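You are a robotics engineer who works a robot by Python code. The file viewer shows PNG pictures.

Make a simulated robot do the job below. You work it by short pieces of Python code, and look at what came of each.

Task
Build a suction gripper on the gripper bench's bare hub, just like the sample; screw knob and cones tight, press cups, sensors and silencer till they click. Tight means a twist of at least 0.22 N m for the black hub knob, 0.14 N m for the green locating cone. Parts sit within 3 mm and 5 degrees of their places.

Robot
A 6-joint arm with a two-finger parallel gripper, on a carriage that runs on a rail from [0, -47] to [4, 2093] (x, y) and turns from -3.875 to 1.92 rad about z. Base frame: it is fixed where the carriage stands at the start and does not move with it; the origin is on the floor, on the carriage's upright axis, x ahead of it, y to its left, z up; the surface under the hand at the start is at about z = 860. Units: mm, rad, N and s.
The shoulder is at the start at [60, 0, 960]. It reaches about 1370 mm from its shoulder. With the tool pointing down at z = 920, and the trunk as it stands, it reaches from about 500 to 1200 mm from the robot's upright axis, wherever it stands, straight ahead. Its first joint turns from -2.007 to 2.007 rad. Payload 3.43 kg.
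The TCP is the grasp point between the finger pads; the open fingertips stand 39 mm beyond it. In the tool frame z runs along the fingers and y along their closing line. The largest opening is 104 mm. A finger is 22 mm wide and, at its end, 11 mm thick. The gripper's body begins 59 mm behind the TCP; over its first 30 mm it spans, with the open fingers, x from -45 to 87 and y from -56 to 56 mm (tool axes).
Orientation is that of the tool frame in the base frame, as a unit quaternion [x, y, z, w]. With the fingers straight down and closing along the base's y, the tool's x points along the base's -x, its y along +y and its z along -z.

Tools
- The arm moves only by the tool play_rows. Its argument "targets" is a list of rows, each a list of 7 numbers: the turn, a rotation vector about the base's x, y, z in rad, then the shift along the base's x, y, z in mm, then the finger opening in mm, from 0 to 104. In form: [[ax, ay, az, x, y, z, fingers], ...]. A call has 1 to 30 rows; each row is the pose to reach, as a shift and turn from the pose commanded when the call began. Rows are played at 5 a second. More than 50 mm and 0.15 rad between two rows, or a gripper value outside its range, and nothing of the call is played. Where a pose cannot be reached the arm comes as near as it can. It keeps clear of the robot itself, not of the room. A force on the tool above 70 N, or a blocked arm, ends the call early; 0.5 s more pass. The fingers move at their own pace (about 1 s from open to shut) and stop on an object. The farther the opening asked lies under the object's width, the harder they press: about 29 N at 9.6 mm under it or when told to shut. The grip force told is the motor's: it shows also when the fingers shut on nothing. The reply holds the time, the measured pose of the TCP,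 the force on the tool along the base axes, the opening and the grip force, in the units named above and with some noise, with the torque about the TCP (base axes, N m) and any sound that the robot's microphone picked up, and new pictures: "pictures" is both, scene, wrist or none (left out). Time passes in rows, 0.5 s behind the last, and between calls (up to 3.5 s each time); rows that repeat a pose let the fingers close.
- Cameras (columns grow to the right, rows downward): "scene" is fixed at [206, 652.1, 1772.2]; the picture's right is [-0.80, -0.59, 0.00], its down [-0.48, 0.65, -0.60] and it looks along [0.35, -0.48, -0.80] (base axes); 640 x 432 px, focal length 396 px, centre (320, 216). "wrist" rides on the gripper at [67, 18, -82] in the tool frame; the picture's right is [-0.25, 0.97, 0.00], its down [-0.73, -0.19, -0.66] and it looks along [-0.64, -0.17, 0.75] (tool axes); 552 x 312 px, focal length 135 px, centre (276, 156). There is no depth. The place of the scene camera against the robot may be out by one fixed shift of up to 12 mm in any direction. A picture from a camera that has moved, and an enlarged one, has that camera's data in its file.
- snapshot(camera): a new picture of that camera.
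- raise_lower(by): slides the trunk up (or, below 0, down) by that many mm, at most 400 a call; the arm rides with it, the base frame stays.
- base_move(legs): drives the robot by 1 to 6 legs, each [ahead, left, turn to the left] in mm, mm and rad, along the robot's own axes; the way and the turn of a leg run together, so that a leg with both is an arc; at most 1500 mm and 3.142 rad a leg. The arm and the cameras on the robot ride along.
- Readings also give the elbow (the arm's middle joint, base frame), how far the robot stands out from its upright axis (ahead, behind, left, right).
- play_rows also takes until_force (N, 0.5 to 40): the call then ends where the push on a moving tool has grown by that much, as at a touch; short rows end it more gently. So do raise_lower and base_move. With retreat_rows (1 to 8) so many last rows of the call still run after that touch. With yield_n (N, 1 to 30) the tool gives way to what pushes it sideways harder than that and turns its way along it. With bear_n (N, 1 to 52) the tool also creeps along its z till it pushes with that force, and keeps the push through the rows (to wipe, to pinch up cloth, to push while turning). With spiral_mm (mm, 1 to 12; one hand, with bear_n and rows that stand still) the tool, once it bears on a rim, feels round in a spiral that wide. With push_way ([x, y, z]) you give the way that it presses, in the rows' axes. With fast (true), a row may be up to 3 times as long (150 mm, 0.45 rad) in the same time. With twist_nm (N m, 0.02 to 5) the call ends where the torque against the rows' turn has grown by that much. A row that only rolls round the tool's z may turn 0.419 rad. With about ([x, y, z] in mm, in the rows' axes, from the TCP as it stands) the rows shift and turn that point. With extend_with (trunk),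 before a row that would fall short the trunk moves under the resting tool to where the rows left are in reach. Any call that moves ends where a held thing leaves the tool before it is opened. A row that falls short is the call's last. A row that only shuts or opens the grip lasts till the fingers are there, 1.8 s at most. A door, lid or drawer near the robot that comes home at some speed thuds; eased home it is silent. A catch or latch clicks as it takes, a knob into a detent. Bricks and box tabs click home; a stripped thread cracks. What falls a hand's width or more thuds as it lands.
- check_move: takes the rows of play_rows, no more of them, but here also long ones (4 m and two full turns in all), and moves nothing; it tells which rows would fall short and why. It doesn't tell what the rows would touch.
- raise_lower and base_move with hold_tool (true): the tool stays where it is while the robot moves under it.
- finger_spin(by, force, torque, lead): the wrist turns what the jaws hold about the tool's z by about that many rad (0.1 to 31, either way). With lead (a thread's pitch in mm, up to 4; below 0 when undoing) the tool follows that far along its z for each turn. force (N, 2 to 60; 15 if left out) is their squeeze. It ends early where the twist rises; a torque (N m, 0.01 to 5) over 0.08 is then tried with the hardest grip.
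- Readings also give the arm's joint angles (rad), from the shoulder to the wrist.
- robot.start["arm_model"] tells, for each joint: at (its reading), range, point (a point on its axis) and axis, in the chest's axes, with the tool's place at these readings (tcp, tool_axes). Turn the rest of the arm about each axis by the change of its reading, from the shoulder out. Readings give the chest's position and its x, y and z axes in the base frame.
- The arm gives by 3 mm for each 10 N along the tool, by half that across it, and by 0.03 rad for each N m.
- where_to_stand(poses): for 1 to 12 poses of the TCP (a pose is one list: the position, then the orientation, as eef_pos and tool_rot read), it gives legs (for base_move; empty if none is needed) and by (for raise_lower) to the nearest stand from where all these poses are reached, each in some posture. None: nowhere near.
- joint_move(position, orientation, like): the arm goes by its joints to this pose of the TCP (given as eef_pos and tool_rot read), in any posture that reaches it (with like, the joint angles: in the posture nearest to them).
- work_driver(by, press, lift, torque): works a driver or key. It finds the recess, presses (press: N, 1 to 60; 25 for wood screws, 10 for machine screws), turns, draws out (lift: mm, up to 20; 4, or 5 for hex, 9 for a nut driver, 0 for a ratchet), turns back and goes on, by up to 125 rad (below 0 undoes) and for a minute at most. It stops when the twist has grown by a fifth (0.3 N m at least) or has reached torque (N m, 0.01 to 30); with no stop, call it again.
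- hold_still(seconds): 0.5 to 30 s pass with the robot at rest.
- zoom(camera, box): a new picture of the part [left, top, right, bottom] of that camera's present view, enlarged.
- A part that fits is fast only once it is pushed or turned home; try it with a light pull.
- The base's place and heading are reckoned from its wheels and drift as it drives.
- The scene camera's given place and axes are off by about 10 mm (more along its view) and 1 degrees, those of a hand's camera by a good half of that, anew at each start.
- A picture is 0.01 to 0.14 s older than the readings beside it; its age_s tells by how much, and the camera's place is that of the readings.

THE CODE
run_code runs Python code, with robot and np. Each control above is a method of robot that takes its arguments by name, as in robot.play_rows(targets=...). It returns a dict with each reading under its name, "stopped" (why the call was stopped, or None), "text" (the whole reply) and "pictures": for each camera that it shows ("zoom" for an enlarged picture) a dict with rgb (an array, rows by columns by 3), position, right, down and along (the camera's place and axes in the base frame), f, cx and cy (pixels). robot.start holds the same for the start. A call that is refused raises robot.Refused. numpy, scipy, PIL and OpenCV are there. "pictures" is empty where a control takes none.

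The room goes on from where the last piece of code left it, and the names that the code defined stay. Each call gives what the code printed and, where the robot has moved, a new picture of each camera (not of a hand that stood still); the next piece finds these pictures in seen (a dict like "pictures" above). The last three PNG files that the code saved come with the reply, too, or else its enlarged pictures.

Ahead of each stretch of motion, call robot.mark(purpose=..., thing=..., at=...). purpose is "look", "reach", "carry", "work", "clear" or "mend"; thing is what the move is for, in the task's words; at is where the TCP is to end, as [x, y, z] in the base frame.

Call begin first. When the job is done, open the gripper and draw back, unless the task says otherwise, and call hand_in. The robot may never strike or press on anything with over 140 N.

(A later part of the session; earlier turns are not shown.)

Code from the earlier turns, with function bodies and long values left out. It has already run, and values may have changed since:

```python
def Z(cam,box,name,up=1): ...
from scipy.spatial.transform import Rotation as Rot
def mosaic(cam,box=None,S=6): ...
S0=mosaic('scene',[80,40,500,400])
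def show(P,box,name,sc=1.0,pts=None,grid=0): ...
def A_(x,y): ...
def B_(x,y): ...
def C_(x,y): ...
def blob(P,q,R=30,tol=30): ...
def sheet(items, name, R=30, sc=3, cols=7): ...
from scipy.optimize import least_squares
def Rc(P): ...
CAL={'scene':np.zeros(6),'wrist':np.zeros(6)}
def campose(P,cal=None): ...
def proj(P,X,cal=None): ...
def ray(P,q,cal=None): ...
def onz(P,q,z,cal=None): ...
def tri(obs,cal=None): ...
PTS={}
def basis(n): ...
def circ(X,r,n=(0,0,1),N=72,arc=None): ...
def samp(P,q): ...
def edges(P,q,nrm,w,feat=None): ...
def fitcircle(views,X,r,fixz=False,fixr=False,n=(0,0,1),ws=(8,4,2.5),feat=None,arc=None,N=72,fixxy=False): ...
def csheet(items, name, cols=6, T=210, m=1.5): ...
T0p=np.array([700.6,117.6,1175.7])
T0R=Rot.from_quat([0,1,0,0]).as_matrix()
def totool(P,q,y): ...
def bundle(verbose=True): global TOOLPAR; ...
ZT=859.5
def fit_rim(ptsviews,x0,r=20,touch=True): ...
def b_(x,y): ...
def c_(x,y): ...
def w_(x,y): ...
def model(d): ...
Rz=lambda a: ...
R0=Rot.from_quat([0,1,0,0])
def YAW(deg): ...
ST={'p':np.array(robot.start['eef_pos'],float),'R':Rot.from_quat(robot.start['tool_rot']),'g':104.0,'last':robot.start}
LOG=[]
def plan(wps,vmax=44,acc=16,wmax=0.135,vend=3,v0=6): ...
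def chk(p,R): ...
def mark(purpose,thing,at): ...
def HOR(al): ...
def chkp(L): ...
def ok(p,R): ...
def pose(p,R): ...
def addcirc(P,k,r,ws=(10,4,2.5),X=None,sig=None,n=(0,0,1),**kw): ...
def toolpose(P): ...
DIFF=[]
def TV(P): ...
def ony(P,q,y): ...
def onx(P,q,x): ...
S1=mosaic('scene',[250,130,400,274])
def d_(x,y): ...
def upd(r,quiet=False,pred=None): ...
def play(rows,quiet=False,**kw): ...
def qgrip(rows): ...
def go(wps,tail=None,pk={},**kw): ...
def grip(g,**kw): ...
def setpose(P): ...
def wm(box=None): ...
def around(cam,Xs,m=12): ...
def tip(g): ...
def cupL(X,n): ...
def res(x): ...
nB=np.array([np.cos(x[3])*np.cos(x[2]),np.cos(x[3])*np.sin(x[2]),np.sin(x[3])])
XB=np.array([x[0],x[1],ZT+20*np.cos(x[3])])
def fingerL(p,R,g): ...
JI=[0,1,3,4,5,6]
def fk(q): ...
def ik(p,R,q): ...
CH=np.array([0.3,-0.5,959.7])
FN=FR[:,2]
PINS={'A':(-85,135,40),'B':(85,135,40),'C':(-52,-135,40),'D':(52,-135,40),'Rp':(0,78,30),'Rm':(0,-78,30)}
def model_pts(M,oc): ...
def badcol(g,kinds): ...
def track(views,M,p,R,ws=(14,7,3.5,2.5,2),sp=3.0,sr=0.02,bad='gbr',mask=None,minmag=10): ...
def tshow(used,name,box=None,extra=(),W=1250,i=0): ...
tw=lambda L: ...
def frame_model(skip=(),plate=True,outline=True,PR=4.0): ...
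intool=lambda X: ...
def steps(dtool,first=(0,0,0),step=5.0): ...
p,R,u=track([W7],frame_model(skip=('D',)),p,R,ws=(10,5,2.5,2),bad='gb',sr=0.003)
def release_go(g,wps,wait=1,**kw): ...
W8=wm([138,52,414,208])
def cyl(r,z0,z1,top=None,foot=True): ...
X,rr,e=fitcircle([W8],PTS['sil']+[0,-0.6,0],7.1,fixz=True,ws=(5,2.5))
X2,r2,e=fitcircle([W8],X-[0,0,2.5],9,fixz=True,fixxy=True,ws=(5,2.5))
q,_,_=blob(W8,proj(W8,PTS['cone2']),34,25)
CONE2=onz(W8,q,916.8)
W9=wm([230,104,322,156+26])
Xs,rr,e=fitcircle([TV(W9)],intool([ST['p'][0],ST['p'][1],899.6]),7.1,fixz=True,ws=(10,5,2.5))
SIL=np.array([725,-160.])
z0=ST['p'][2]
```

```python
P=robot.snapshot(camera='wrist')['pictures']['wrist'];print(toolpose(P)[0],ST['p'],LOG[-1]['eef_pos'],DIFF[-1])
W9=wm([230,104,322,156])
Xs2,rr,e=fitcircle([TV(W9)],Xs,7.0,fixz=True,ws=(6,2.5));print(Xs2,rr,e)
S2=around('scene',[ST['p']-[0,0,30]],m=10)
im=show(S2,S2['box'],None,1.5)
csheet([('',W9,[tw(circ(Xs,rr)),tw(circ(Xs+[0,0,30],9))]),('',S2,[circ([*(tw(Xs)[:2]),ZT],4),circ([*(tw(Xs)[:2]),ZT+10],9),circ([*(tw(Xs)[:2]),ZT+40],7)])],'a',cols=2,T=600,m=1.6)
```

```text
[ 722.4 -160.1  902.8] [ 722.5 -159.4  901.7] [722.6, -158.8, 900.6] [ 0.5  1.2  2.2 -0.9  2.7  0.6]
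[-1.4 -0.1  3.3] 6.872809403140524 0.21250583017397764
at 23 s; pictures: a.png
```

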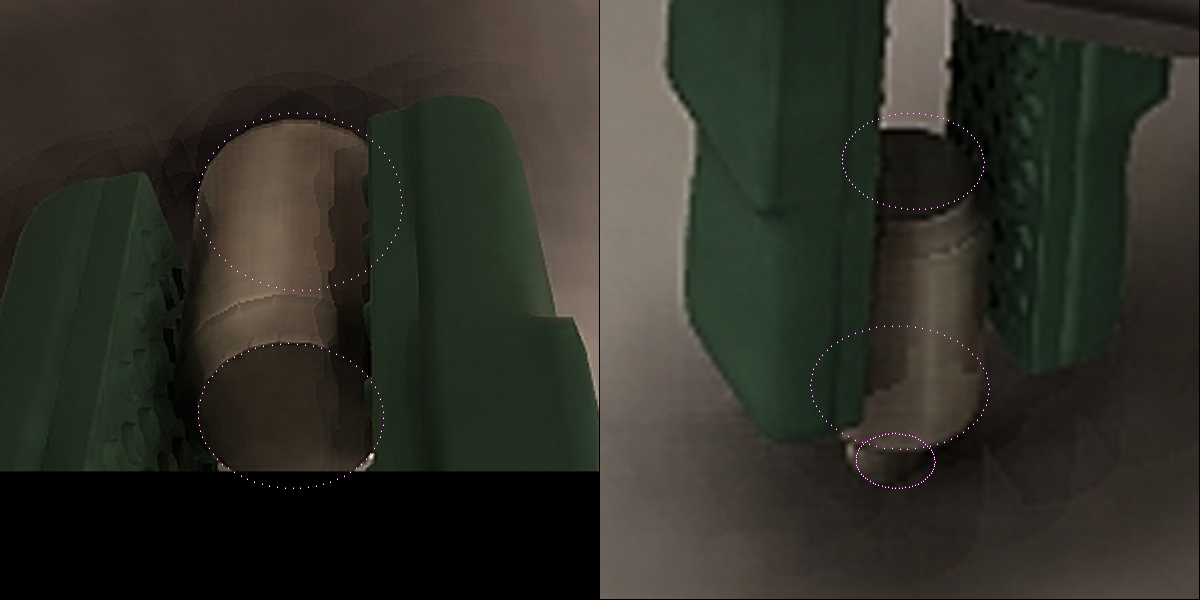

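```python
import inspect
def plan(wps,vmax=44,acc=16,wmax=0.135,vend=1.5,v0=6,soft=8):
    P=[ST['p']];Rs=[ST['R']];G=[ST['g']];B=[0];V=[vmax]
    for w in wps:
        P.append(np.array(w['p'],float));Rs.append(w.get('R',Rs[-1]));G.append(w.get('g',G[-1]));B.append(w.get('b',40));V.append(w.get('v',vmax))
    rv=[np.zeros(3)]
    for i in range(1,len(Rs)):
        a=(Rs[i]*Rs[0].inv()).as_rotvec(); n=np.linalg.norm(a)
        if n>1e-6:
            alt=a*(1-2*np.pi/n)
            if np.linalg.norm(alt-rv[-1])<np.linalg.norm(a-rv[-1]): a=alt
        rv.append(a)
    Q=np.array([np.r_[P[i],rv[i],G[i],V[i]] for i in range(len(P))])
    k=vmax/wmax
    def dist(a,b): return max(np.linalg.norm((a-b)[:3]),k*np.linalg.norm((a-b)[3:6]),1e-6)
    pts=[];cur=Q[0].copy()
    def line(a,b,v):
        n=max(2,int(dist(a,b)/0.25))
        for t in np.linspace(0,1,n,endpoint=False):
            q=a+(b-a)*t;q[7]=v;pts.append(q)
    for i in range(1,len(Q)):
        if i<len(Q)-1 and B[i]>0:
            l0=np.linalg.norm((Q[i]-Q[i-1])[:3]);l1=np.linalg.norm((Q[i+1]-Q[i])[:3])
            f0=min(B[i]/max(l0,1e-6),0.5 if i>1 else 0.9);f1=min(B[i]/max(l1,1e-6),0.5 if i<len(Q)-2 else 0.9)
            a=Q[i]+(Q[i-1]-Q[i])*f0;b=Q[i]+(Q[i+1]-Q[i])*f1
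            line(cur,a,V[i])
            for t in np.linspace(0,1,max(8,int((dist(a,Q[i])+dist(b,Q[i]))/0.25)),endpoint=False):
                q=(1-t)**2*a+2*t*(1-t)*Q[i]+t*t*b;q[7]=V[i]+(V[i+1]-V[i])*t;pts.append(q)
            cur=b
        else: line(cur,Q[i],V[i]);cur=Q[i].copy()
    q=Q[-1].copy();pts.append(q);pts=np.array(pts)
    d=np.diff(pts,axis=0);ds=np.maximum(np.maximum(np.linalg.norm(d[:,:3],axis=1),k*np.linalg.norm(d[:,3:6],axis=1)),1e-6)
    left=np.r_[np.cumsum(ds[::-1])[::-1],0]
    v=pts[:,7].copy();v[0]=min(v0,v[0]);v[-1]=min(vend,v[-1])
    for i in range(1,len(v)): v[i]=min(v[i],np.sqrt(v[i-1]**2+2*acc*ds[i-1]))
    for i in range(len(v)-2,-1,-1): v[i]=min(v[i],np.sqrt(v[i+1]**2+2*(acc if left[i]>soft else 3.5)*ds[i]))
    T=np.r_[0,np.cumsum(2*ds/(v[1:]+v[:-1]))];n=max(1,int(np.ceil(T[-1])))
    tt=np.arange(1,n+1)*T[-1]/n
    out=np.array([np.interp(tt,T,pts[:,j]) for j in range(7)]).T
    return [[*map(float,o[3:6]),*map(float,o[:3]-ST['p']),float(np.clip(o[6],0,104))] for o in out]
def upd(r,quiet=False,pred=None):
    ST['last']=r; LOG.append({k:v for k,v in r.items() if k!='pictures'})
    p1=np.array(r['eef_pos'],float);R1=Rot.from_quat(r['tool_rot'])
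    P=robot.snapshot(camera='wrist')['pictures']['wrist']; p2,R2=toolpose(P); R2=Rot.from_matrix(R2)
    DIFF.append(np.r_[R2.inv().apply(p1-p2),1000*(R2.inv()*R1).as_rotvec()])
    pm=(p1+p2)/2; Rm=Rot.from_rotvec((R1*R2.inv()).as_rotvec()*0.4)*R2; vm=0.55**2
    inn=None
    if pred is not None:
        pp,Rp,d=pred; inn=pm-pp
        if np.abs(inn).max()<4:
            vp=ST['var']+min(0.15+0.02*d,1.0)**2; K=vp/(vp+vm); ST['var']=(1-K)*vp
            pm=pp+K*inn; Rm=Rot.from_rotvec((Rm*Rp.inv()).as_rotvec()*0.3)*Rp
        else: ST['var']=vm
    else: ST['var']=vm
    ST['p']=pm;ST['R']=Rm
    if not quiet:
        e=np.degrees((Rm*R0.inv()).as_rotvec())
        skip=('eef_pos','tool_rot','contact_force','torque','finger_gap','grasp_force','joint angles','elbow','trunk travel left (down, up)','robot x, y, heading','stands out','chest position','chest axes','time_s','text','pictures','stopped',"joints allow a turn about the tool's z of")
        print('t',r.get('time_s'),'p',pm,'rot',np.round(e,2).tolist(),'inn',inn,'d12',p1-p2,'F',r['contact_force'],'T',r['torque'],'gap',r['finger_gap'],'gf',r['grasp_force'],'| stopped:',r['stopped'])
        ex=[l for l in r['text'].split('\n') if l.strip() and l.split(':')[0] not in skip and l!=r['stopped']]
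        if ex: print('   ',' / '.join(ex))
    return r
ST['p'][2]=902.6
mark('clear','silencer',ST['p']+[0,0,40])
r=grip(38,quiet=True)
SILP=tw(Xs);SILP[2]=899.6
mark('reach','cone standing where the frame will go',[573.3,-55.4,889])
r=go([dict(p=ST['p']+[0,0,75],b=35),dict(p=[573.3,-55.4,985],R=YAW(-30),b=25),dict(p=[573.3,-55.4,948],v=24)])
W10=wm([138,52,414,208])
S2=around('scene',[SILP,SILP-[0,0,40]],m=10)
csheet([('',S2,[circ([*SILP[:2],ZT],4),circ([*SILP[:2],ZT+10],9),circ(SILP,7)])],'b',cols=1,T=400,m=1.6)
show(W10,[1200,450,2100,1100],'a',1.4,grid=50,pts=[proj(W10,PTS['cone2'])])
```

```text
t 25.8 p [573.4 -54.8 947.2] rot [0.03, -0.02, -30.0] inn [ 0.1  0.8 -1. ] d12 [ 0.3 -0.1  0.5] F [0.5, -0.3, -0.2] T [0.06, 0.0, 0.06] gap 37.7 gf 0.0 | stopped: None
at 26 s; pictures: scene, wrist, b.png, a.png
```

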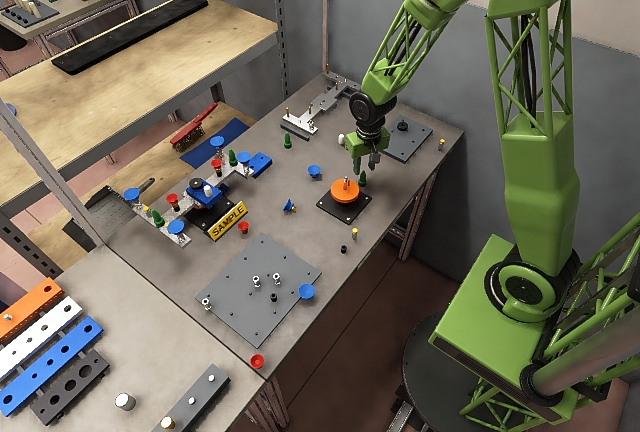

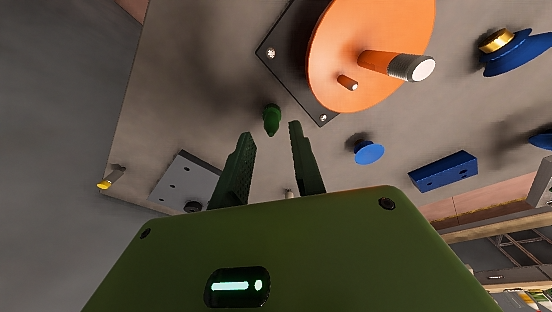

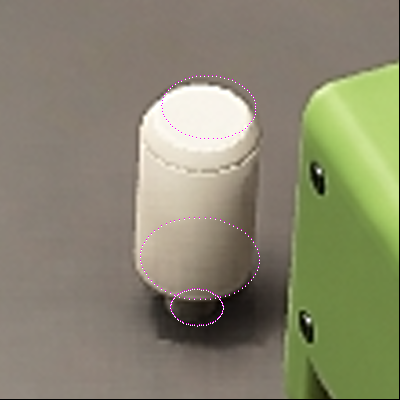

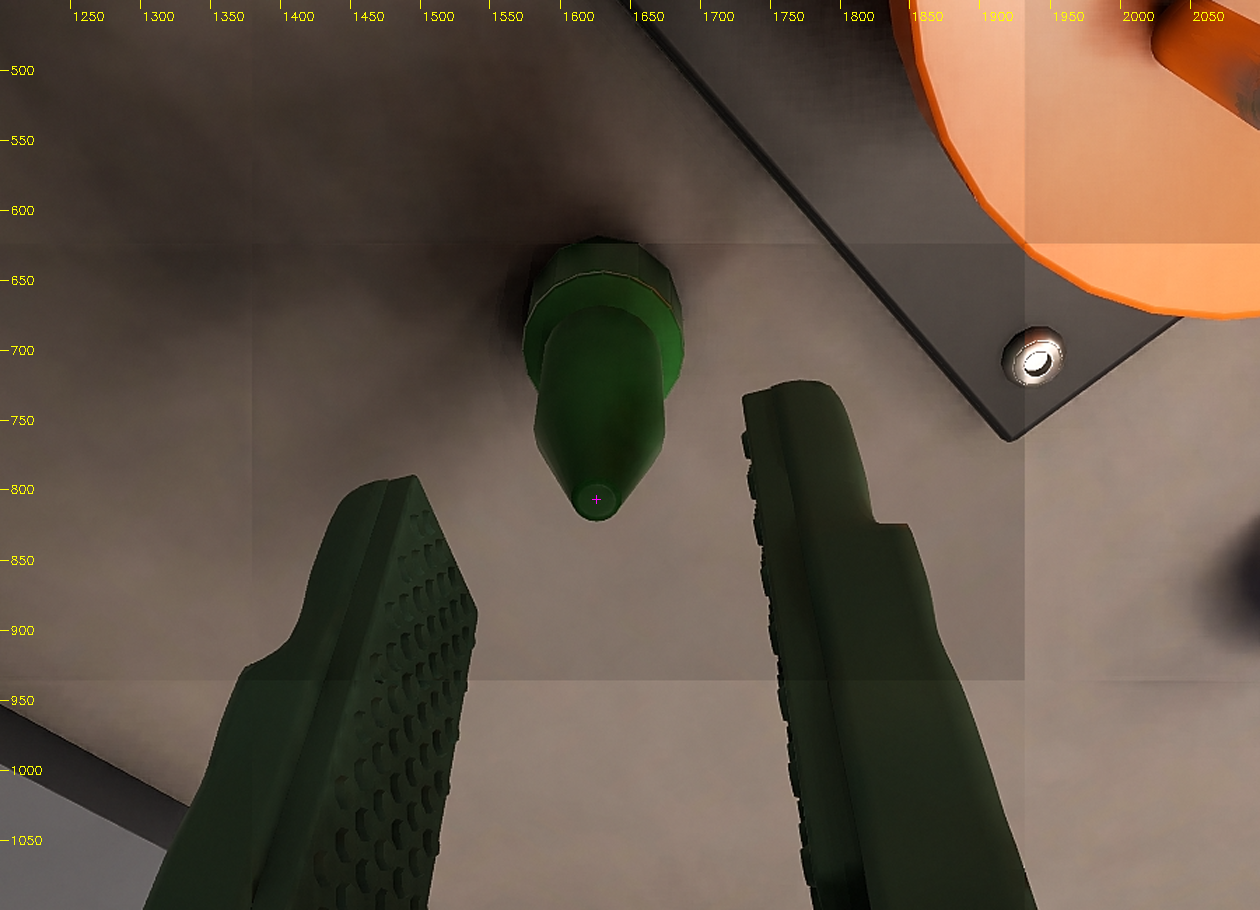

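```python
W10=wm([230,0,506,208])
z0=891.0
mark('reach','cone standing where the frame will go',[573.3,-55.5,z0])
r=go([dict(p=[573.3,-55.5,935],g=34,b=5),dict(p=[573.3,-55.5,z0],v=24)])
r=grip(20)
CONE2=np.array([745,-75.])
assert 22<r['finger_gap']<28
z0=ST['p'][2]
mark('carry','cone',[*CONE2,z0])
r=go([dict(p=ST['p']+[0,0,35],b=25),dict(p=[*CONE2,z0+35],b=20),dict(p=[*CONE2,z0+3],v=16)])
r=play(steps([0,0,7],step=1.4),until_force=2.5)
show(W10,[1800,100,2800,800],'a',1.2,grid=50,pts=[proj(W10,PTS['stud']),proj(W10,PTS['pin'])])
```

```text
t 27.1 p [573.4 -54.  891.3] rot [-0.0, 0.01, -30.0] inn [0.1 1.8 0.3] d12 [-2.9  0.2  0.7] F [-0.2, 0.2, -0.5] T [-0.03, 0.01, -0.01] gap 33.8 gf 0.0 | stopped: None
t 27.7 p [573.5 -53.9 891.3] rot [-0.03, 0.03, -29.99] inn [0.2 0.3 0.1] d12 [-2.8  0.3  0.7] F [0.0, -0.3, 0.6] T [0.0, 0.01, -0.02] gap 24.5 gf 10.9 | stopped: None
    mean force: [-0.21, -0.19, 0.05]
t 30.0 p [745.6 -75.3 894.2] rot [-0.05, 0.06, -29.99] inn [ 0.8 -0.3 -0.1] d12 [-0.6  0.7  1.2] F [0.4, -0.5, 0.1] T [-0.03, 0.01, 0.02] gap 24.5 gf 10.6 | stopped: None
t 31.5 p [744.8 -75.5 891.9] rot [-0.12, 0.11, -29.94] inn None d12 [1.1 2.2 0.2] F [0.2, 0.3, 0.0] T [-0.02, -0.01, -0.01] gap 24.5 gf 10.6 | stopped: stopped in row 5: the force on the tool changed by as much as was asked; the commanded pose now lies on the row's line, as far along as the tool got
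at 31 s; pictures: scene, wrist, a.png
```

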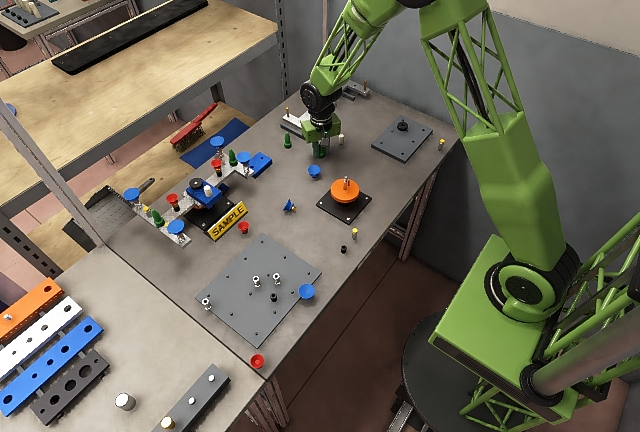

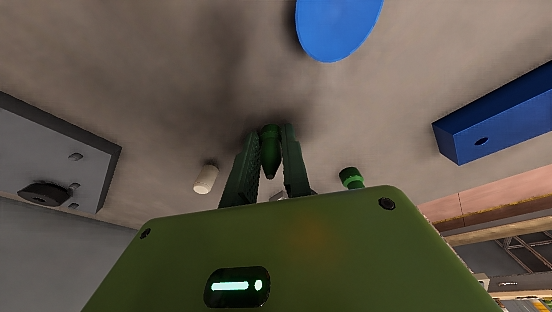

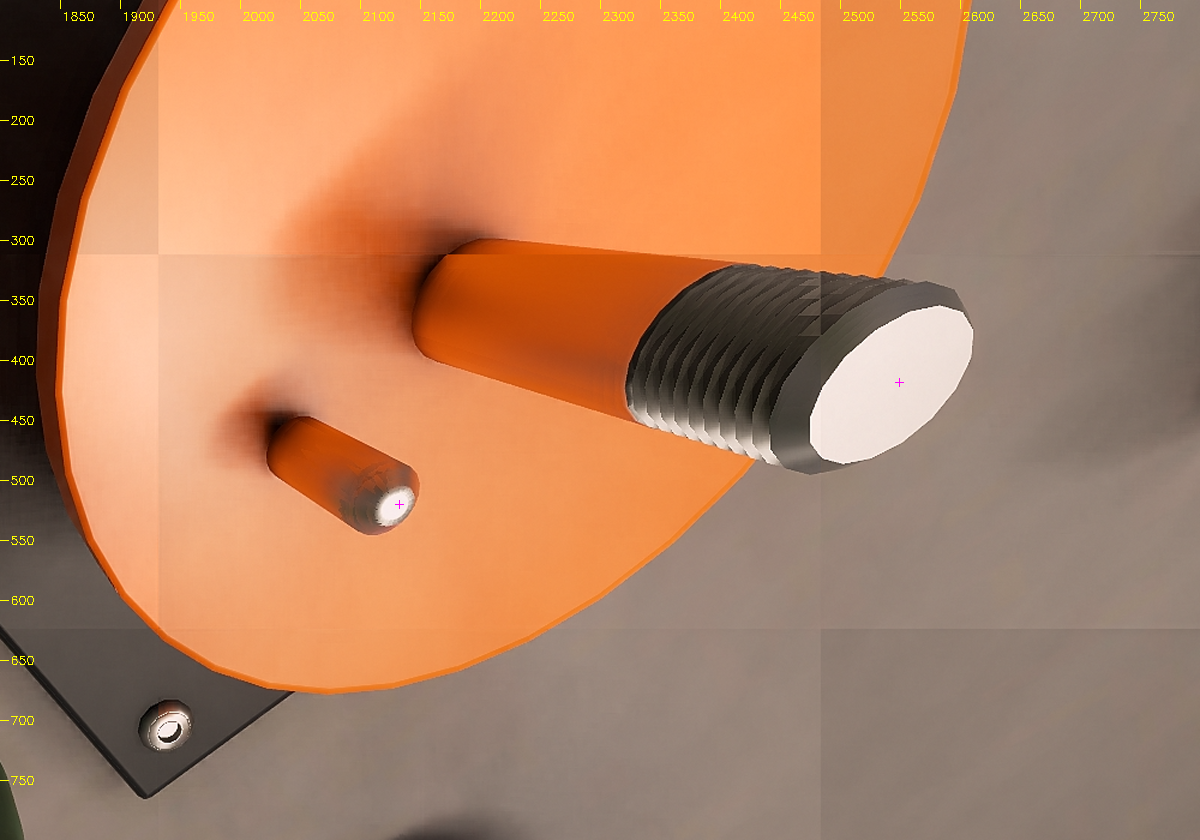

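```python
CONE2P=np.array([*ST['p'][:2],916.8])
def toolview(P,tp,tR):
    o,R=campose(P); M=tR.T@R
    return dict(rgb=P['rgb'],position=tR.T@(o-tp),right=M[:,0],down=M[:,1],along=M[:,2],f=P['f'],cx=P['cx'],cy=P['cy'],cam='raw')
CAL['raw']=np.zeros(6)
a=toolview(S0,T0p,T0R);b=toolview(S1,np.array([596.3,152.8,902.4]),T0R)
e_=lambda x,y:(1500+x/2,330+y/2)
for n,qa,qb in [('cam',e_(670,470),d_(887,535)),('upper screw',e_(337,468),d_(604,519)),('back box top',e_(163,207),d_(445,248)),('body top',e_(286,385),d_(570,468))]:
    print(n,tri([(a,qa),(b,qb)]),ony(a,qa,{'cam':19,'upper screw':47,'back box top':20,'body top':54}[n]))
S3=around('scene',[ST['p']+[0,0,230],ST['p']+[60,60,100],ST['p']+[-60,-60,100],ST['p']-[0,0,30]],m=15)
show(S3,S3['box'],'a',1.0,grid=100)
```

```text
cam [ 75.   19.3 -98.5] [ 74.3  19.  -98. ]
upper screw [ 23.4  46.7 -92.2] [ 23.6  47.  -92.5]
back box top [-46.5  11.9 -96.8] [ -38.5   20.  -104.1]
body top [  17.6   50.6 -108.7] [  20.5   54.  -111.7]
at 31 s; pictures: a.png
```

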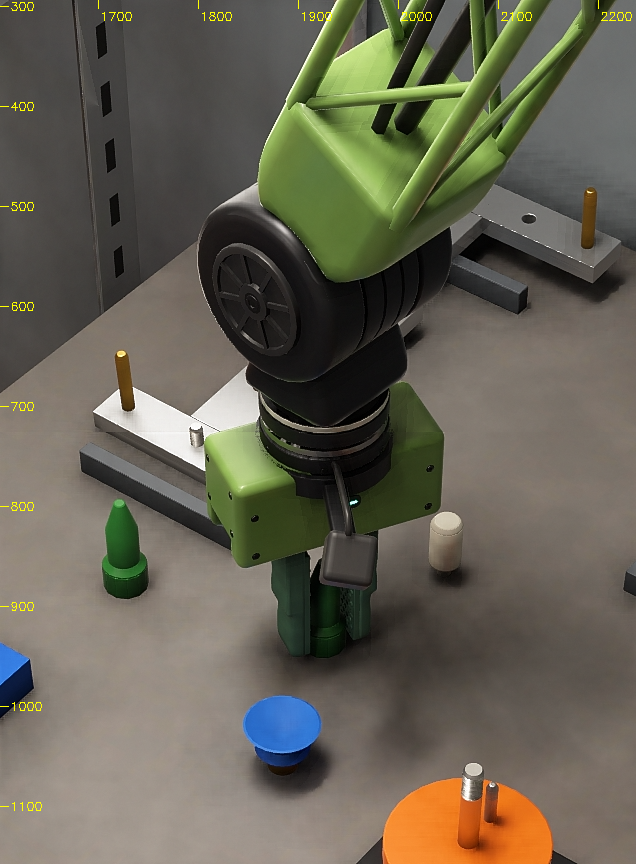

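```python
def boxpts(lo,hi,s=5):
    g=[np.linspace(a,b,max(2,int(np.ceil((b-a)/s))+1)) for a,b in zip(lo,hi)]
    X=np.array(np.meshgrid(*g)).reshape(3,-1).T
    return X[((X==np.array(lo))|(X==np.array(hi))).any(1)]
def sph(c,r,n=150):
    i=np.arange(n)+.5;z=1-2*i/n;a=i*2.39996;s=np.sqrt(1-z*z);return np.array(c)+r*np.c_[s*np.cos(a),s*np.sin(a),z]
def cylpts(a,b,r,s=8):
    a,b=np.array(a,float),np.array(b,float);n=max(2,int(np.linalg.norm(b-a)/s)+1)
    return np.vstack([circ(c,r,b-a,max(12,int(6.3*r/s))) for c in np.linspace(a,b,n)]+[circ(c,r*f,b-a,16) for c in (a,b) for f in(.3,.65)])
BODY={'body':boxpts([-24.5,-56,-114],[24.5,56,-59]),'back':boxpts([-46,-22,-106],[-24,22,-62]),'cam':np.vstack([sph([75,19,-98],21),cylpts([35,8,-120],[70,19,-102],8)]),'flange':cylpts([0,0,-114],[0,0,-180],40)}
def gripper(g):
    z=tip(g);F=[]
    for s in(-1,1):
        for z0,z1,t in[(z-21,z,11.5),(z-45,z-21,16.5),(z-92,z-45,20)]:
            F.append(boxpts([-11.3,g/2,z0],[11.3,g/2+t,z1],3.5)*[1,s,1])
    return {'fingers':np.vstack(F),**BODY}
def sd_box(X,lo,hi):
    d=np.maximum(np.array(lo)-X,X-np.array(hi));return np.linalg.norm(np.maximum(d,0),axis=1)+np.minimum(d.max(1),0)
def sd_cyl(X,x,y,r,z0,z1):
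    d=np.c_[np.hypot(X[:,0]-x,X[:,1]-y)-r,np.maximum(z0-X[:,2],X[:,2]-z1)];return np.linalg.norm(np.maximum(d,0),axis=1)+np.minimum(d.max(1),0)
def Bx(lo,hi): return lambda X:sd_box(X,lo,hi)
def Cy(x,y,r,z0,z1): return lambda X:sd_cyl(X,x,y,r,z0,z1)
def Un(*f): return lambda X:np.min([g(X) for g in f],0)
def frame_ob(x,y,z):
    return Un(Bx([x-17.5,y-135,z-12],[x+17.5,y+135,z]),Bx([x-35,y-35,z-12],[x+35,y+35,z]),Bx([x-100,y+120,z-12],[x+100,y+150,z]),Bx([x-67,y-150,z-12],[x+67,y-120,z]))
def cup_ob(x,y,top,r): return Un(Cy(x,y,r,top-5,top),Cy(x,y,r*.75,top-21,top),Cy(x,y,8,top-62,top))
def cone_ob(x,y,z): return Un(Cy(x,y,12.7,z,z+16),Cy(x,y,9,z,z+45),Cy(x,y,5,z,z+58))
sx,sy=886,297.4
OB={'table':Bx([423,-470,800],[1016,1500,ZT]),'wall':Bx([-500,-600,0],[1500,-468,3000]),'post':Un(Bx([1005,-470,800],[1050,-430,2000]),Bx([1005,530,800],[1050,580,2000])),
 'sample frame':frame_ob(sx,sy,933.3),'sample base':Un(Bx([sx-60,sy-60,ZT],[sx+60,sy+60,870]),Cy(sx,sy,40,910,921),Cy(sx,sy,22,860,921)),
 'sample top':Un(Bx([sx-64,sy-27,933],[sx+18,sy+27,955.5]),Cy(sx,sy,18,955,973),Cy(sx-47,sy,9,955,986),*[cup_ob(sx+x,sy+y,994 if h==40 else 984,20 if h==40 else 15) for x,y,h in PINS.values()],cone_ob(sx,sy-135,933.5),cone_ob(sx,sy+135,933.5)),
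 'sign':Bx([775,232,ZT],[826,362,899]),
 'hub':Un(Bx([515,-21.5,ZT],[636,99,870]),Cy(575.4,38.7,40,910,921.3),Cy(575.4,38.7,22,860,921),Cy(575.4,38.7,5,860,971.5),Cy(575.6,20.7,3,860,945)),
 'tray':Bx([486,265,ZT],[696,511,875]),'tray2':Bx([510,-396,ZT],[637,-202,881]),
 'block':Bx([847,43,ZT],[902,126,882]),'cone1':cone_ob(860.6,-47.6,ZT),'cone2':cone_ob(*CONE2P[:2],ZT),'sil':Cy(*SILP[:2],9,ZT,900),
 'cupA':Cy(709.6,7.5,20,ZT,890),'cupC':Cy(479,338.7,20,ZT,890),'red1':Cy(736.6,289.3,15,ZT,890),'red2':Cy(462.5,535,15,ZT,890),
 'spr2':Cy(561,355,7.8,ZT,897),'spr3':Cy(596.4,390.5,7.8,ZT,897),'spr4':Cy(651.6,507,7.8,ZT,897),'spa1':Cy(481.4,176,7.7,ZT,880),'spa2':Cy(537,395,7.7,ZT,888),
 'sen1':Cy(480.8,126.3,7.5,ZT,903),'sen2':Cy(451.4,-330.5,7.5,ZT,903),'knob':Cy(595.3,-333,18,ZT,891),
 'bars':Un(Bx([828,-118,ZT],[952,-102,877]),Bx([828,-386,ZT],[952,-370,877])),'bare frame':Un(Bx([820,-305,ZT],[960,-135,885]),Bx([788,-440,ZT],[992,-250,893]),*[Cy(890-x,-287-y,8,ZT,925) for x,y,h in PINS.values()])}
BASE={'xy':np.zeros(2),'h':0.0,'z':0.0}
def armq(p,R,q=None):
    Rb=Rz(BASE['h']);o=CH+[*BASE['xy'],BASE['z']]
    if q is None: q=np.array(ST['last']['joint angles'])[JI]
    return ik(Rb.T@(p-o),Rb.T@R.as_matrix(),q)
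def clear(p,R,g,skip=(),held=None,q=None,n=4,arm=True):
    G=gripper(g)
    if held is not None: G['held']=held
    G={k:p+R.apply(v) for k,v in G.items()}
    if arm:
        q=armq(p,R,q);Rb=Rz(BASE['h']);J=fk(q)[2];wc=p+R.apply([0,0,-214.5]);a6=Rb@J[3:,4];a5=Rb@J[3:,3]
        G['wrist']=cylpts(wc-46*a6,wc+46*a6,45);G['forearm']=cylpts(wc,wc-450*a5,55,14)
    out=[]
    for k,f in OB.items():
        if k in skip: continue
        out.append(min((round(float(f(v).min()),1),k,part) for part,v in G.items()))
    return sorted(out)[:n],q
def clearrows(rows,skip=(),held=None,n=4,sub=2):
    best={};q=None;prev=np.r_[np.zeros(6),ST['g']]
    for i,r in enumerate(rows):
        for t in np.arange(1,sub+1)/sub:
            u=prev+(np.array(r)-prev)*t
            o,q=clear(ST['p']+u[3:6],Rot.from_rotvec(u[:3])*ST['R'],max(prev[6],r[6]),skip,held,q,n=99)
            for d,k,part in o:
                if k not in best or d<best[k][0]: best[k]=(d,k,part,i+1)
        prev=np.array(r)
    return sorted(best.values())[:n]
azB=np.degrees(np.arctan2(nB[1],nB[0])); hB=np.array([np.cos(np.radians(azB)),np.sin(np.radians(azB)),0]); axB=np.cross([0,0,1],hB)
for beta in (15,20,25,30,35):
    R=Rot.from_rotvec(axB*np.radians(beta))*YAW(azB)
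    pg=XB-R.apply([0,0,tip(40)-10])
    print(beta,pg,clear(pg,R,50)[0],'hover',clear(pg-R.apply([0,0,35]),R,50,n=2)[0])
    rot=Rot.from_rotvec(-axB*np.arccos(nB[2]))
    for dy in (0,-25,-45):
        R2=Rot.from_rotvec([0,0,np.radians(dy)])*rot*R; p2=np.array([735,110,889.5])-R2.apply([0,0,tip(40)-10])
        o,q=clear(p2,R2,50); print('    set',dy,o,np.round(q,2).tolist())
```

```text
15 [701.3 157.4 895. ] [(4.6, 'table', 'fingers'), (38.6, 'sample top', 'back'), (54.5, 'sample frame', 'back'), (59.1, 'hub', 'fingers')] hover [(35.0, 'sample top', 'back'), (38.4, 'table', 'fingers')]
    set 0 [(3.3, 'hub', 'cam'), (13.8, 'table', 'cam'), (32.1, 'cupA', 'fingers'), (80.5, 'sample frame', 'fingers')] [-0.13, 0.65, 2.51, -0.11, -0.97, -0.0]
    set -25 [(13.8, 'table', 'cam'), (21.8, 'hub', 'body'), (44.2, 'cupA', 'fingers'), (67.9, 'sample frame', 'fingers')] [-0.29, 0.65, 2.47, -2.64, 0.94, 3.13]
    set -45 [(13.8, 'table', 'cam'), (43.4, 'hub', 'body'), (46.2, 'cupA', 'fingers'), (49.3, 'tray', 'cam')] [-0.39, 0.66, 2.38, -2.15, 0.9, 3.04]
20 [702.7 157.7 894.5] [(4.0, 'table', 'fingers'), (31.3, 'sample top', 'back'), (47.1, 'sample frame', 'back'), (55.6, 'sign', 'back')] hover [(22.4, 'sample top', 'back'), (36.9, 'table', 'fingers')]
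    set 0 [(1.3, 'hub', 'cam'), (13.9, 'table', 'fingers'), (33.5, 'cupA', 'fingers'), (80.8, 'sample frame', 'fingers')] [-0.14, 0.62, 2.47, -0.11, -0.82, 0.01]
    set -25 [(13.9, 'table', 'fingers'), (29.8, 'hub', 'body'), (44.2, 'cupA', 'fingers'), (68.4, 'sample frame', 'fingers')] [-0.28, 0.62, 2.44, -2.63, 0.81, 3.09]
    set -45 [(13.9, 'table', 'fingers'), (46.1, 'cupA', 'fingers'), (49.5, 'hub', 'body'), (53.7, 'tray', 'cam')] [-0.37, 0.64, 2.36, -2.12, 0.79, 2.98]
25 [704.  158.1 894. ] [(3.5, 'table', 'fingers'), (19.6, 'sample top', 'flange'), (38.9, 'sample frame', 'back'), (49.4, 'sign', 'back')] hover [(9.3, 'sample top', 'back'), (35.2, 'table', 'fingers')]
    set 0 [(1.7, 'hub', 'cam'), (13.8, 'table', 'fingers'), (35.0, 'cupA', 'fingers'), (81.3, 'sample frame', 'fingers')] [-0.14, 0.59, 2.44, -0.12, -0.68, 0.02]
    set -25 [(13.8, 'table', 'fingers'), (37.5, 'hub', 'body'), (44.3, 'cupA', 'fingers'), (69.0, 'sample frame', 'fingers')] [-0.27, 0.6, 2.41, -2.6, 0.67, 3.05]
    set -45 [(13.8, 'table', 'fingers'), (46.1, 'cupA', 'fingers'), (51.6, 'hub', 'body'), (60.5, 'tray', 'cam')] [-0.35, 0.62, 2.34, -2.07, 0.68, 2.9]
30 [705.3 158.4 893.3] [(3.1, 'table', 'fingers'), (7.5, 'sample top', 'flange'), (30.1, 'sample frame', 'back'), (43.8, 'sign', 'back')] hover [(-1.6, 'sample top', 'back'), (30.9, 'sample frame', 'back')]
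    set 0 [(5.6, 'hub', 'cam'), (13.8, 'table', 'fingers'), (36.7, 'cupA', 'fingers'), (82.0, 'sample frame', 'fingers')] [-0.14, 0.58, 2.4, -0.13, -0.54, 0.03]
    set -25 [(13.8, 'table', 'fingers'), (44.3, 'cupA', 'fingers'), (44.9, 'hub', 'body'), (69.8, 'sample frame', 'fingers')] [-0.26, 0.58, 2.38, -2.56, 0.54, 2.99]
    set -45 [(13.8, 'table', 'fingers'), (46.1, 'cupA', 'fingers'), (54.2, 'hub', 'body'), (62.8, 'sample frame', 'fingers')] [-0.33, 0.6, 2.31, -2.0, 0.57, 2.81]
35 [706.5 158.7 892.5] [(-2.0, 'sample top', 'flange'), (2.8, 'table', 'fingers'), (20.6, 'sample frame', 'back'), (39.0, 'sign', 'back')] hover [(-7.3, 'sample top', 'back'), (20.6, 'sample frame', 'back')]
    set 0 [(12.7, 'hub', 'cam'), (14.0, 'table', 'fingers'), (38.5, 'cupA', 'fingers'), (82.7, 'sample frame', 'fingers')] [-0.14, 0.56, 2.36, -0.14, -0.4, 0.05]
    set -25 [(14.0, 'table', 'fingers'), (44.4, 'cupA', 'fingers'), (52.1, 'hub', 'body'), (70.6, 'sample frame', 'fingers')] [-0.25, 0.57, 2.34, -2.48, 0.41, 2.89]
    set -45 [(14.0, 'table', 'fingers'), (46.2, 'cupA', 'fingers'), (57.1, 'hub', 'body'), (61.9, 'sample frame', 'fingers')] [-0.31, 0.58, 2.28, -1.88, 0.47, 2.68]
at 31 s; pictures: none, as the robot has not moved
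```

```python
RB=Rot.from_rotvec(axB*np.radians(20))*YAW(azB)
pg=XB-RB.apply([0,0,tip(40)-10]); ph=pg-RB.apply([0,0,20])
mark('clear','cone',ST['p']+[0,0,70])
r=grip(38,quiet=True)
rows=qgrip(plan([dict(p=ST['p']+[0,0,85],b=25),dict(p=pg-RB.apply([0,0,60])+[-8,0,0],R=RB,g=52,b=25),dict(p=ph,v=20)]))
print(len(rows),clearrows(rows))
mark('mend','fallen blue cup',pg)
r=play(rows)
W11=wm([184,78,368,182])
X,rr,e=fitcircle([W11],XB,20,fixz=True,fixr=True,n=nB,ws=(8,4,2.5));print(X-XB,e,intool(X))
csheet([('',W11,cupL(X,nB)+fingerL(pg,RB,52))],'a',cols=1,T=900,m=1.2)
```

```text
12 [(6.3, 'cone2', 'fingers', 1), (12.3, 'table', 'fingers', 1), (22.8, 'sample top', 'back', 12), (41.0, 'sil', 'fingers', 1)]
t 34.7 p [710.6 158.1 910.6] rot [-2.34, 19.88, 13.67] inn [ 1.7 -1.6 -3.4] d12 [-2.   0.2 -1.6] F [0.3, 0.0, 0.1] T [0.01, 0.01, 0.01] gap 52.5 gf 0.2 | stopped: None
[-0.2 -0.1  0. ] 0.35297730109753067 [ 2.1  1.5 35.2]
at 35 s; pictures: scene, wrist, a.png
```

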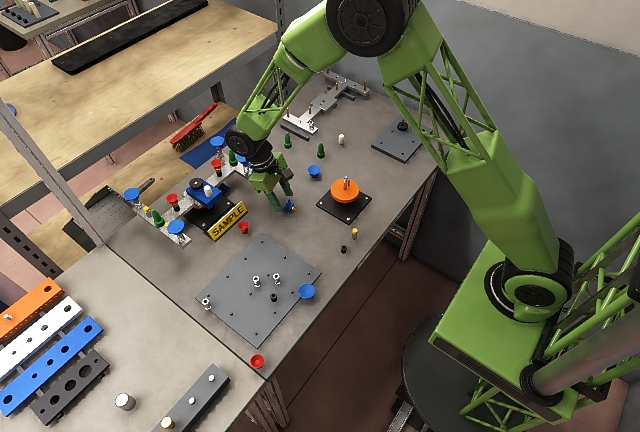

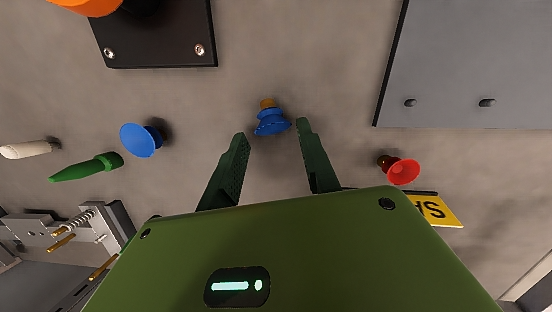

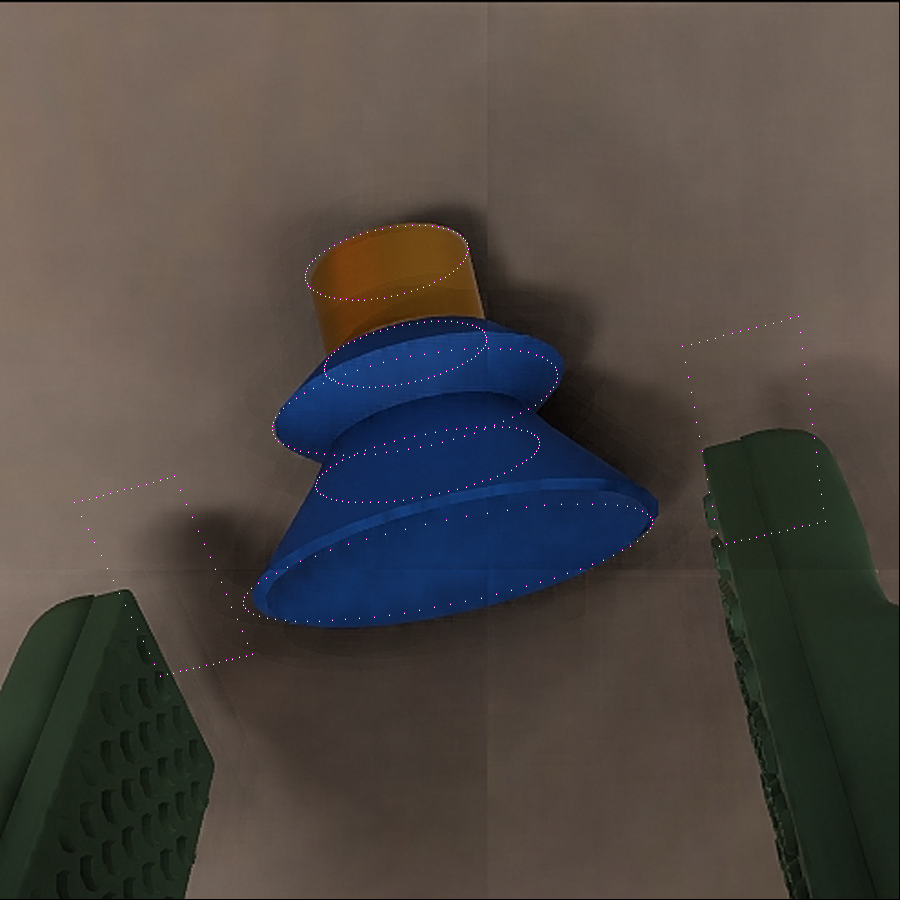

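```python
def frameof(n):
    u,v,n=basis(n); return np.array([u,v,n]).T
def cup_model(r=20,stem=True):
    M=[('c',np.zeros(3),r-0.1)]
    if stem: M+=[('s',np.array([0,0,-29.]),np.array([0,0,-22.]),8.0)]
    return M
# the three visible ends: rim, bellows and stem, by hand-picked outline points in this picture
qs=np.vstack([proj(W11,L) for L in cupL(X,nB)+fingerL(pg,RB,52)]);c=(qs.min(0)+qs.max(0))/2;sc=450/((qs.max(0)-qs.min(0)).max()/2*1.2)
k_=lambda x,y:(np.array([x,y])-450)/sc+c
rim=[k_(252,603),k_(262,577),k_(300,548),k_(380,510),k_(470,486),k_(560,478),k_(620,483),k_(659,504),k_(630,541),k_(540,585),k_(440,616),k_(340,628),k_(280,622)]
stem=[k_(307,275),k_(330,243),k_(410,222),k_(465,240)]
def res(x):
    n=np.array([np.cos(x[4])*np.cos(x[3]),np.cos(x[4])*np.sin(x[3]),np.sin(x[4])]);Xc=x[:3]
    q=proj(W11,circ(Xc,20,n,2880));q2=proj(W11,circ(Xc-30*n,8,n,1440));q3=proj(S1,circ(Xc,20,n,2880))
    return [np.linalg.norm(q-p,axis=1).min() for p in rim]+[np.linalg.norm(q2-p,axis=1).min() for p in stem]+[np.linalg.norm(q3-p,axis=1).min()*0.5 for p in [d_(355,385),d_(272,527)]]
s=least_squares(res,[*X,np.radians(13.7),0.42],x_scale=[1,1,1,.03,.03],diff_step=1e-5);x=s.x
XB=x[:3];nB=np.array([np.cos(x[4])*np.cos(x[3]),np.cos(x[4])*np.sin(x[3]),np.sin(x[4])]);print(XB,np.degrees(x[3:]),s.fun,'rim low',XB[2]-20*np.cos(x[4]),'stem low',XB[2]-30*nB[2]-8*np.cos(x[4]),intool(XB),ST['R'].inv().apply(nB)*100)
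S4=around('scene',[XB],m=12)
csheet([('',W11,cupL(XB,nB)),('',S4,cupL(XB,nB))],'a',cols=2,T=620,m=1.2)
```

```text
[695.8 157.  878.7] [16.4 23.7] [0.5 1.  0.6 1.3 1.3 0.6 1.9 0.  1.  0.9 0.8 0.8 0.2 0.4 1.4 0.4 0.6 0.4 0.4] rim low 860.3950463366098 stem low 859.3031608696172 [ 2.9  2.4 35. ] [-72.2   4.2 -69.1]
at 35 s; pictures: a.png
```

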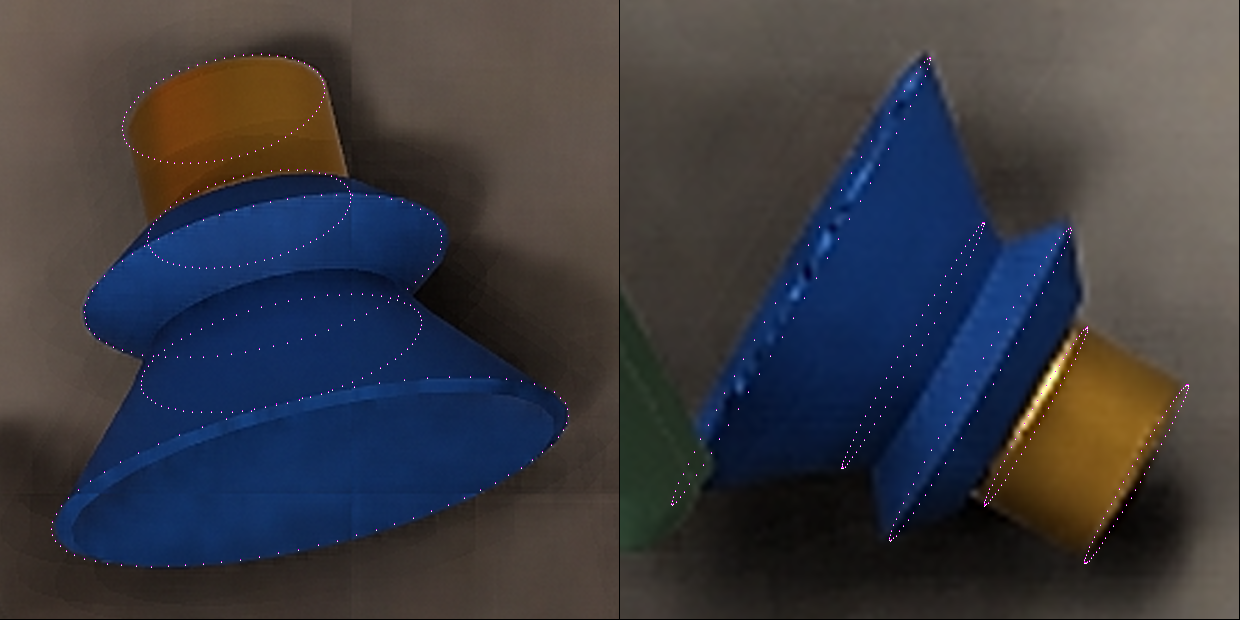

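```python
azB=16.0; hB=np.array([np.cos(np.radians(azB)),np.sin(np.radians(azB)),0]); axB=np.cross([0,0,1],hB)
RB=Rot.from_rotvec(axB*np.radians(20))*YAW(azB)
pg=XB-RB.apply([0,0,tip(40)-9])
mark('mend','fallen blue cup',pg)
r=go([dict(p=pg-RB.apply([0,0,9]),R=RB,g=46,b=4,v=8),dict(p=pg,v=6)])
W12=wm([230,104,322,156])
X,rr,e=fitcircle([W12],XB,20,fixz=True,fixr=True,n=nB,ws=(12,6,2.5));print(X-XB,e,intool(X))
csheet([('',W12,cupL(X,nB)+fingerL(ST['p'],ST['R'],46))],'a',cols=1,T=800,m=1.2)
```

```text
t 35.8 p [701.4 158.5 896.1] rot [-2.7, 19.85, 15.77] inn [-0.8 -0.3  0.4] d12 [ 0.2 -0.4 -0.7] F [0.0, -0.1, -0.3] T [0.03, -0.01, -0.01] gap 46.2 gf 0.1 | stopped: None
[ 0.4 -1.1  0. ] 0.6292069276748584 [-0.7 -1.2 18.3]
at 36 s; pictures: scene, wrist, a.png
```

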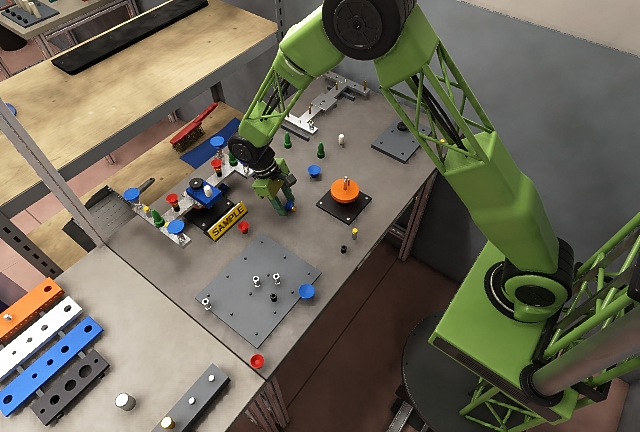

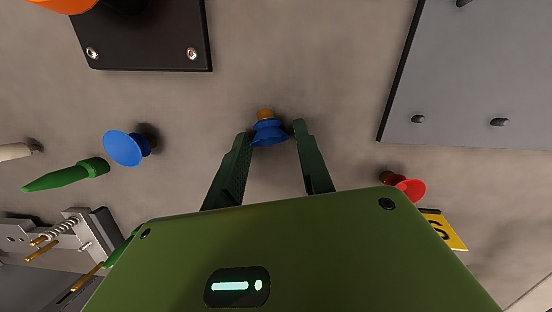

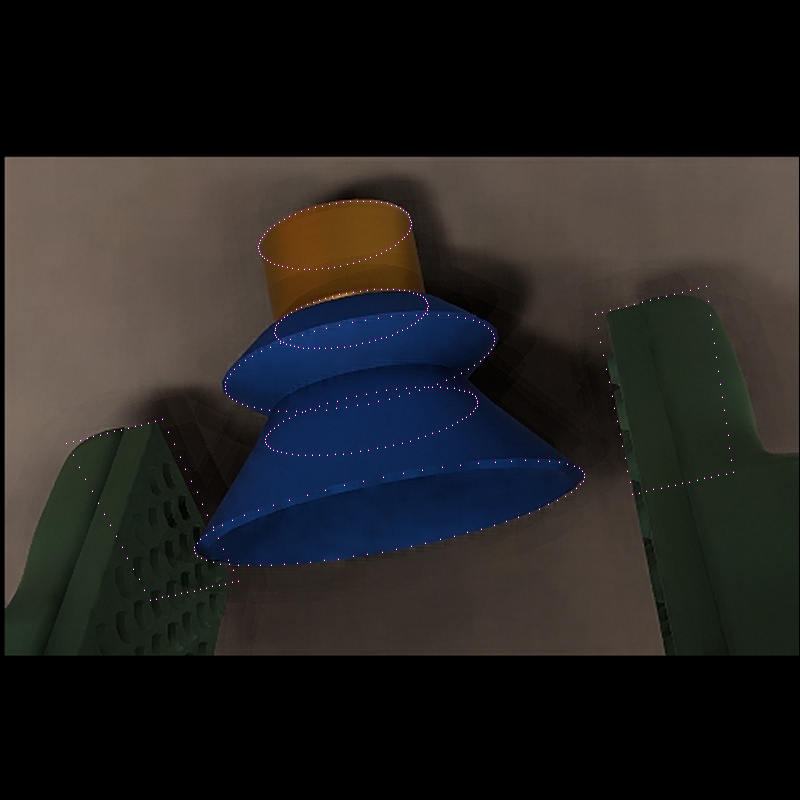

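```python
r=grip(37)
W13=wm([230,104,322,156])
csheet([('',W13,cupL(X,nB)+fingerL(ST['p'],ST['R'],40))],'a',cols=1,T=800,m=1.2)
```

```text
t 36.4 p [701.2 158.6 896.2] rot [-2.69, 19.84, 15.86] inn [-0.4  0.1  0.2] d12 [ 0.6 -0.7 -0.9] F [0.6, 0.3, 0.3] T [-0.01, 0.02, 0.0] gap 38.5 gf 2.5 | stopped: None
    mean force: [-0.15, 0.15, -0.12]
at 36 s; pictures: scene, wrist, a.png
```

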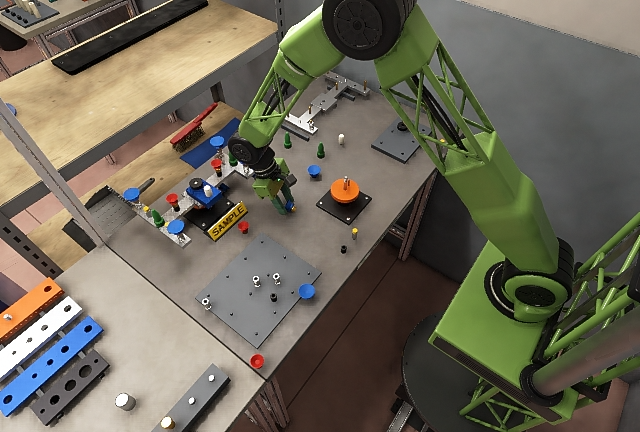

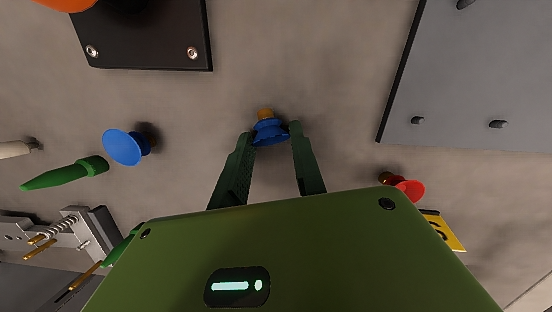

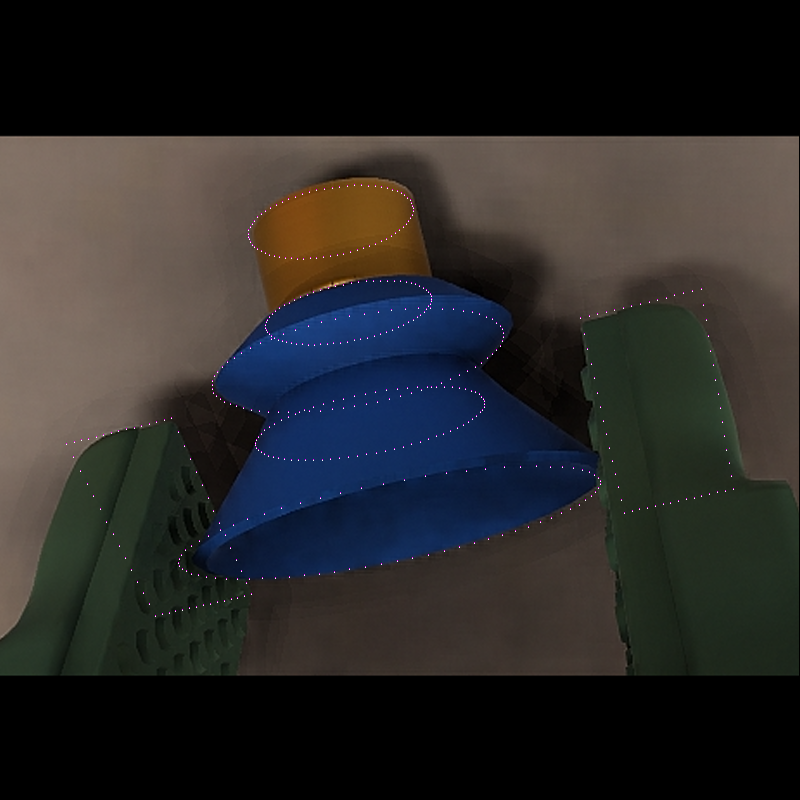

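```python
def held_cup(P,Xt,nt,r=20,ws=(8,4,2.5,2),sr=0.1,stem=True):
    """pose of a held cup in the tool frame"""
    V=TV(P); p,R,u=track([V],cup_model(r,stem),Xt,frameof(nt),ws=ws,sp=[2,0.6,0.7],sr=sr,bad='g',minmag=5)
    return p,R[:,2],u
Xt,nt,u=held_cup(W13,intool(X)+[0.5,1.2,0],ST['R'].inv().apply(nB))
print(Xt,nt*100)
csheet([('',TV(W13),cupL(Xt,nt))],'a',cols=1,T=700,m=1.2)
def upright(n_t,R): 
    n=R.apply(n_t);a=np.cross(n,[0,0,1]);return Rot.from_rotvec(a/np.linalg.norm(a)*np.arccos(n[2]))*R
heldpts=np.vstack(cupL(Xt,nt))
for dy in (-50,-70,-90):
    R2=Rot.from_rotvec([0,0,np.radians(dy)])*upright(nt,ST['R']); p2=np.array([745,78,889.5])-R2.apply(Xt)
    rows=plan([dict(p=ST['p']+[0,0,35],b=20),dict(p=p2+[0,0,35],R=R2,b=10),dict(p=p2+[0,0,10],v=14)])
    q=None;Q=[]
    for r_ in rows:
        q=armq(ST['p']+r_[3:6],Rot.from_rotvec(r_[:3])*ST['R'],q);Q.append(q)
    print(dy,len(rows),clearrows(rows,held=heldpts),clear(p2,R2,50)[0],'\n   max joint step',np.round(np.abs(np.diff(Q,axis=0)).max(0),2).tolist(),np.round(Q[-1],2).tolist(),robot.check_move(targets=rows)['text'])
```

```text
track: shift [-0.63, 0.36, 0.19] turn [1.78, 0.58, -1.74] n 45 med 0.26 in 0.98
[-1.   0.3 18.5] [-72.9   5.1 -68.3]
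-50 16 [(6.2, 'table', 'held', 1), (28.7, 'cupA', 'fingers', 16), (30.5, 'sample top', 'back', 1), (40.4, 'hub', 'body', 16)] [(12.1, 'table', 'fingers'), (19.8, 'cupA', 'fingers'), (35.6, 'hub', 'body'), (65.2, 'sample frame', 'fingers')] 
   max joint step [0.01, 0.03, 0.04, 0.47, 0.11, 0.54] [-0.29, 0.6, 2.35, -2.19, 0.7, 3.01] every row is in reach
-70 17 [(6.6, 'table', 'held', 1), (27.7, 'cupA', 'fingers', 17), (30.5, 'sample top', 'back', 1), (51.1, 'sample frame', 'back', 1)] [(12.1, 'table', 'fingers'), (19.5, 'cupA', 'fingers'), (54.0, 'hub', 'body'), (58.2, 'tray', 'cam')] 
   max joint step [0.01, 0.03, 0.03, 0.25, 0.09, 0.34] [-0.35, 0.63, 2.25, -1.67, 0.76, 2.85] every row is in reach
-90 19 [(6.5, 'table', 'held', 1), (30.5, 'sample top', 'back', 1), (31.4, 'cupA', 'fingers', 19), (43.0, 'sign', 'cam', 19)] [(12.1, 'table', 'fingers'), (25.5, 'cupA', 'fingers'), (39.8, 'sign', 'cam'), (40.9, 'sample top', 'body')] 
   max joint step [0.01, 0.03, 0.02, 0.14, 0.07, 0.25] [-0.36, 0.67, 2.12, -1.25, 0.88, 2.74] every row is in reach
at 36 s; pictures: scene, wrist, a.png
```

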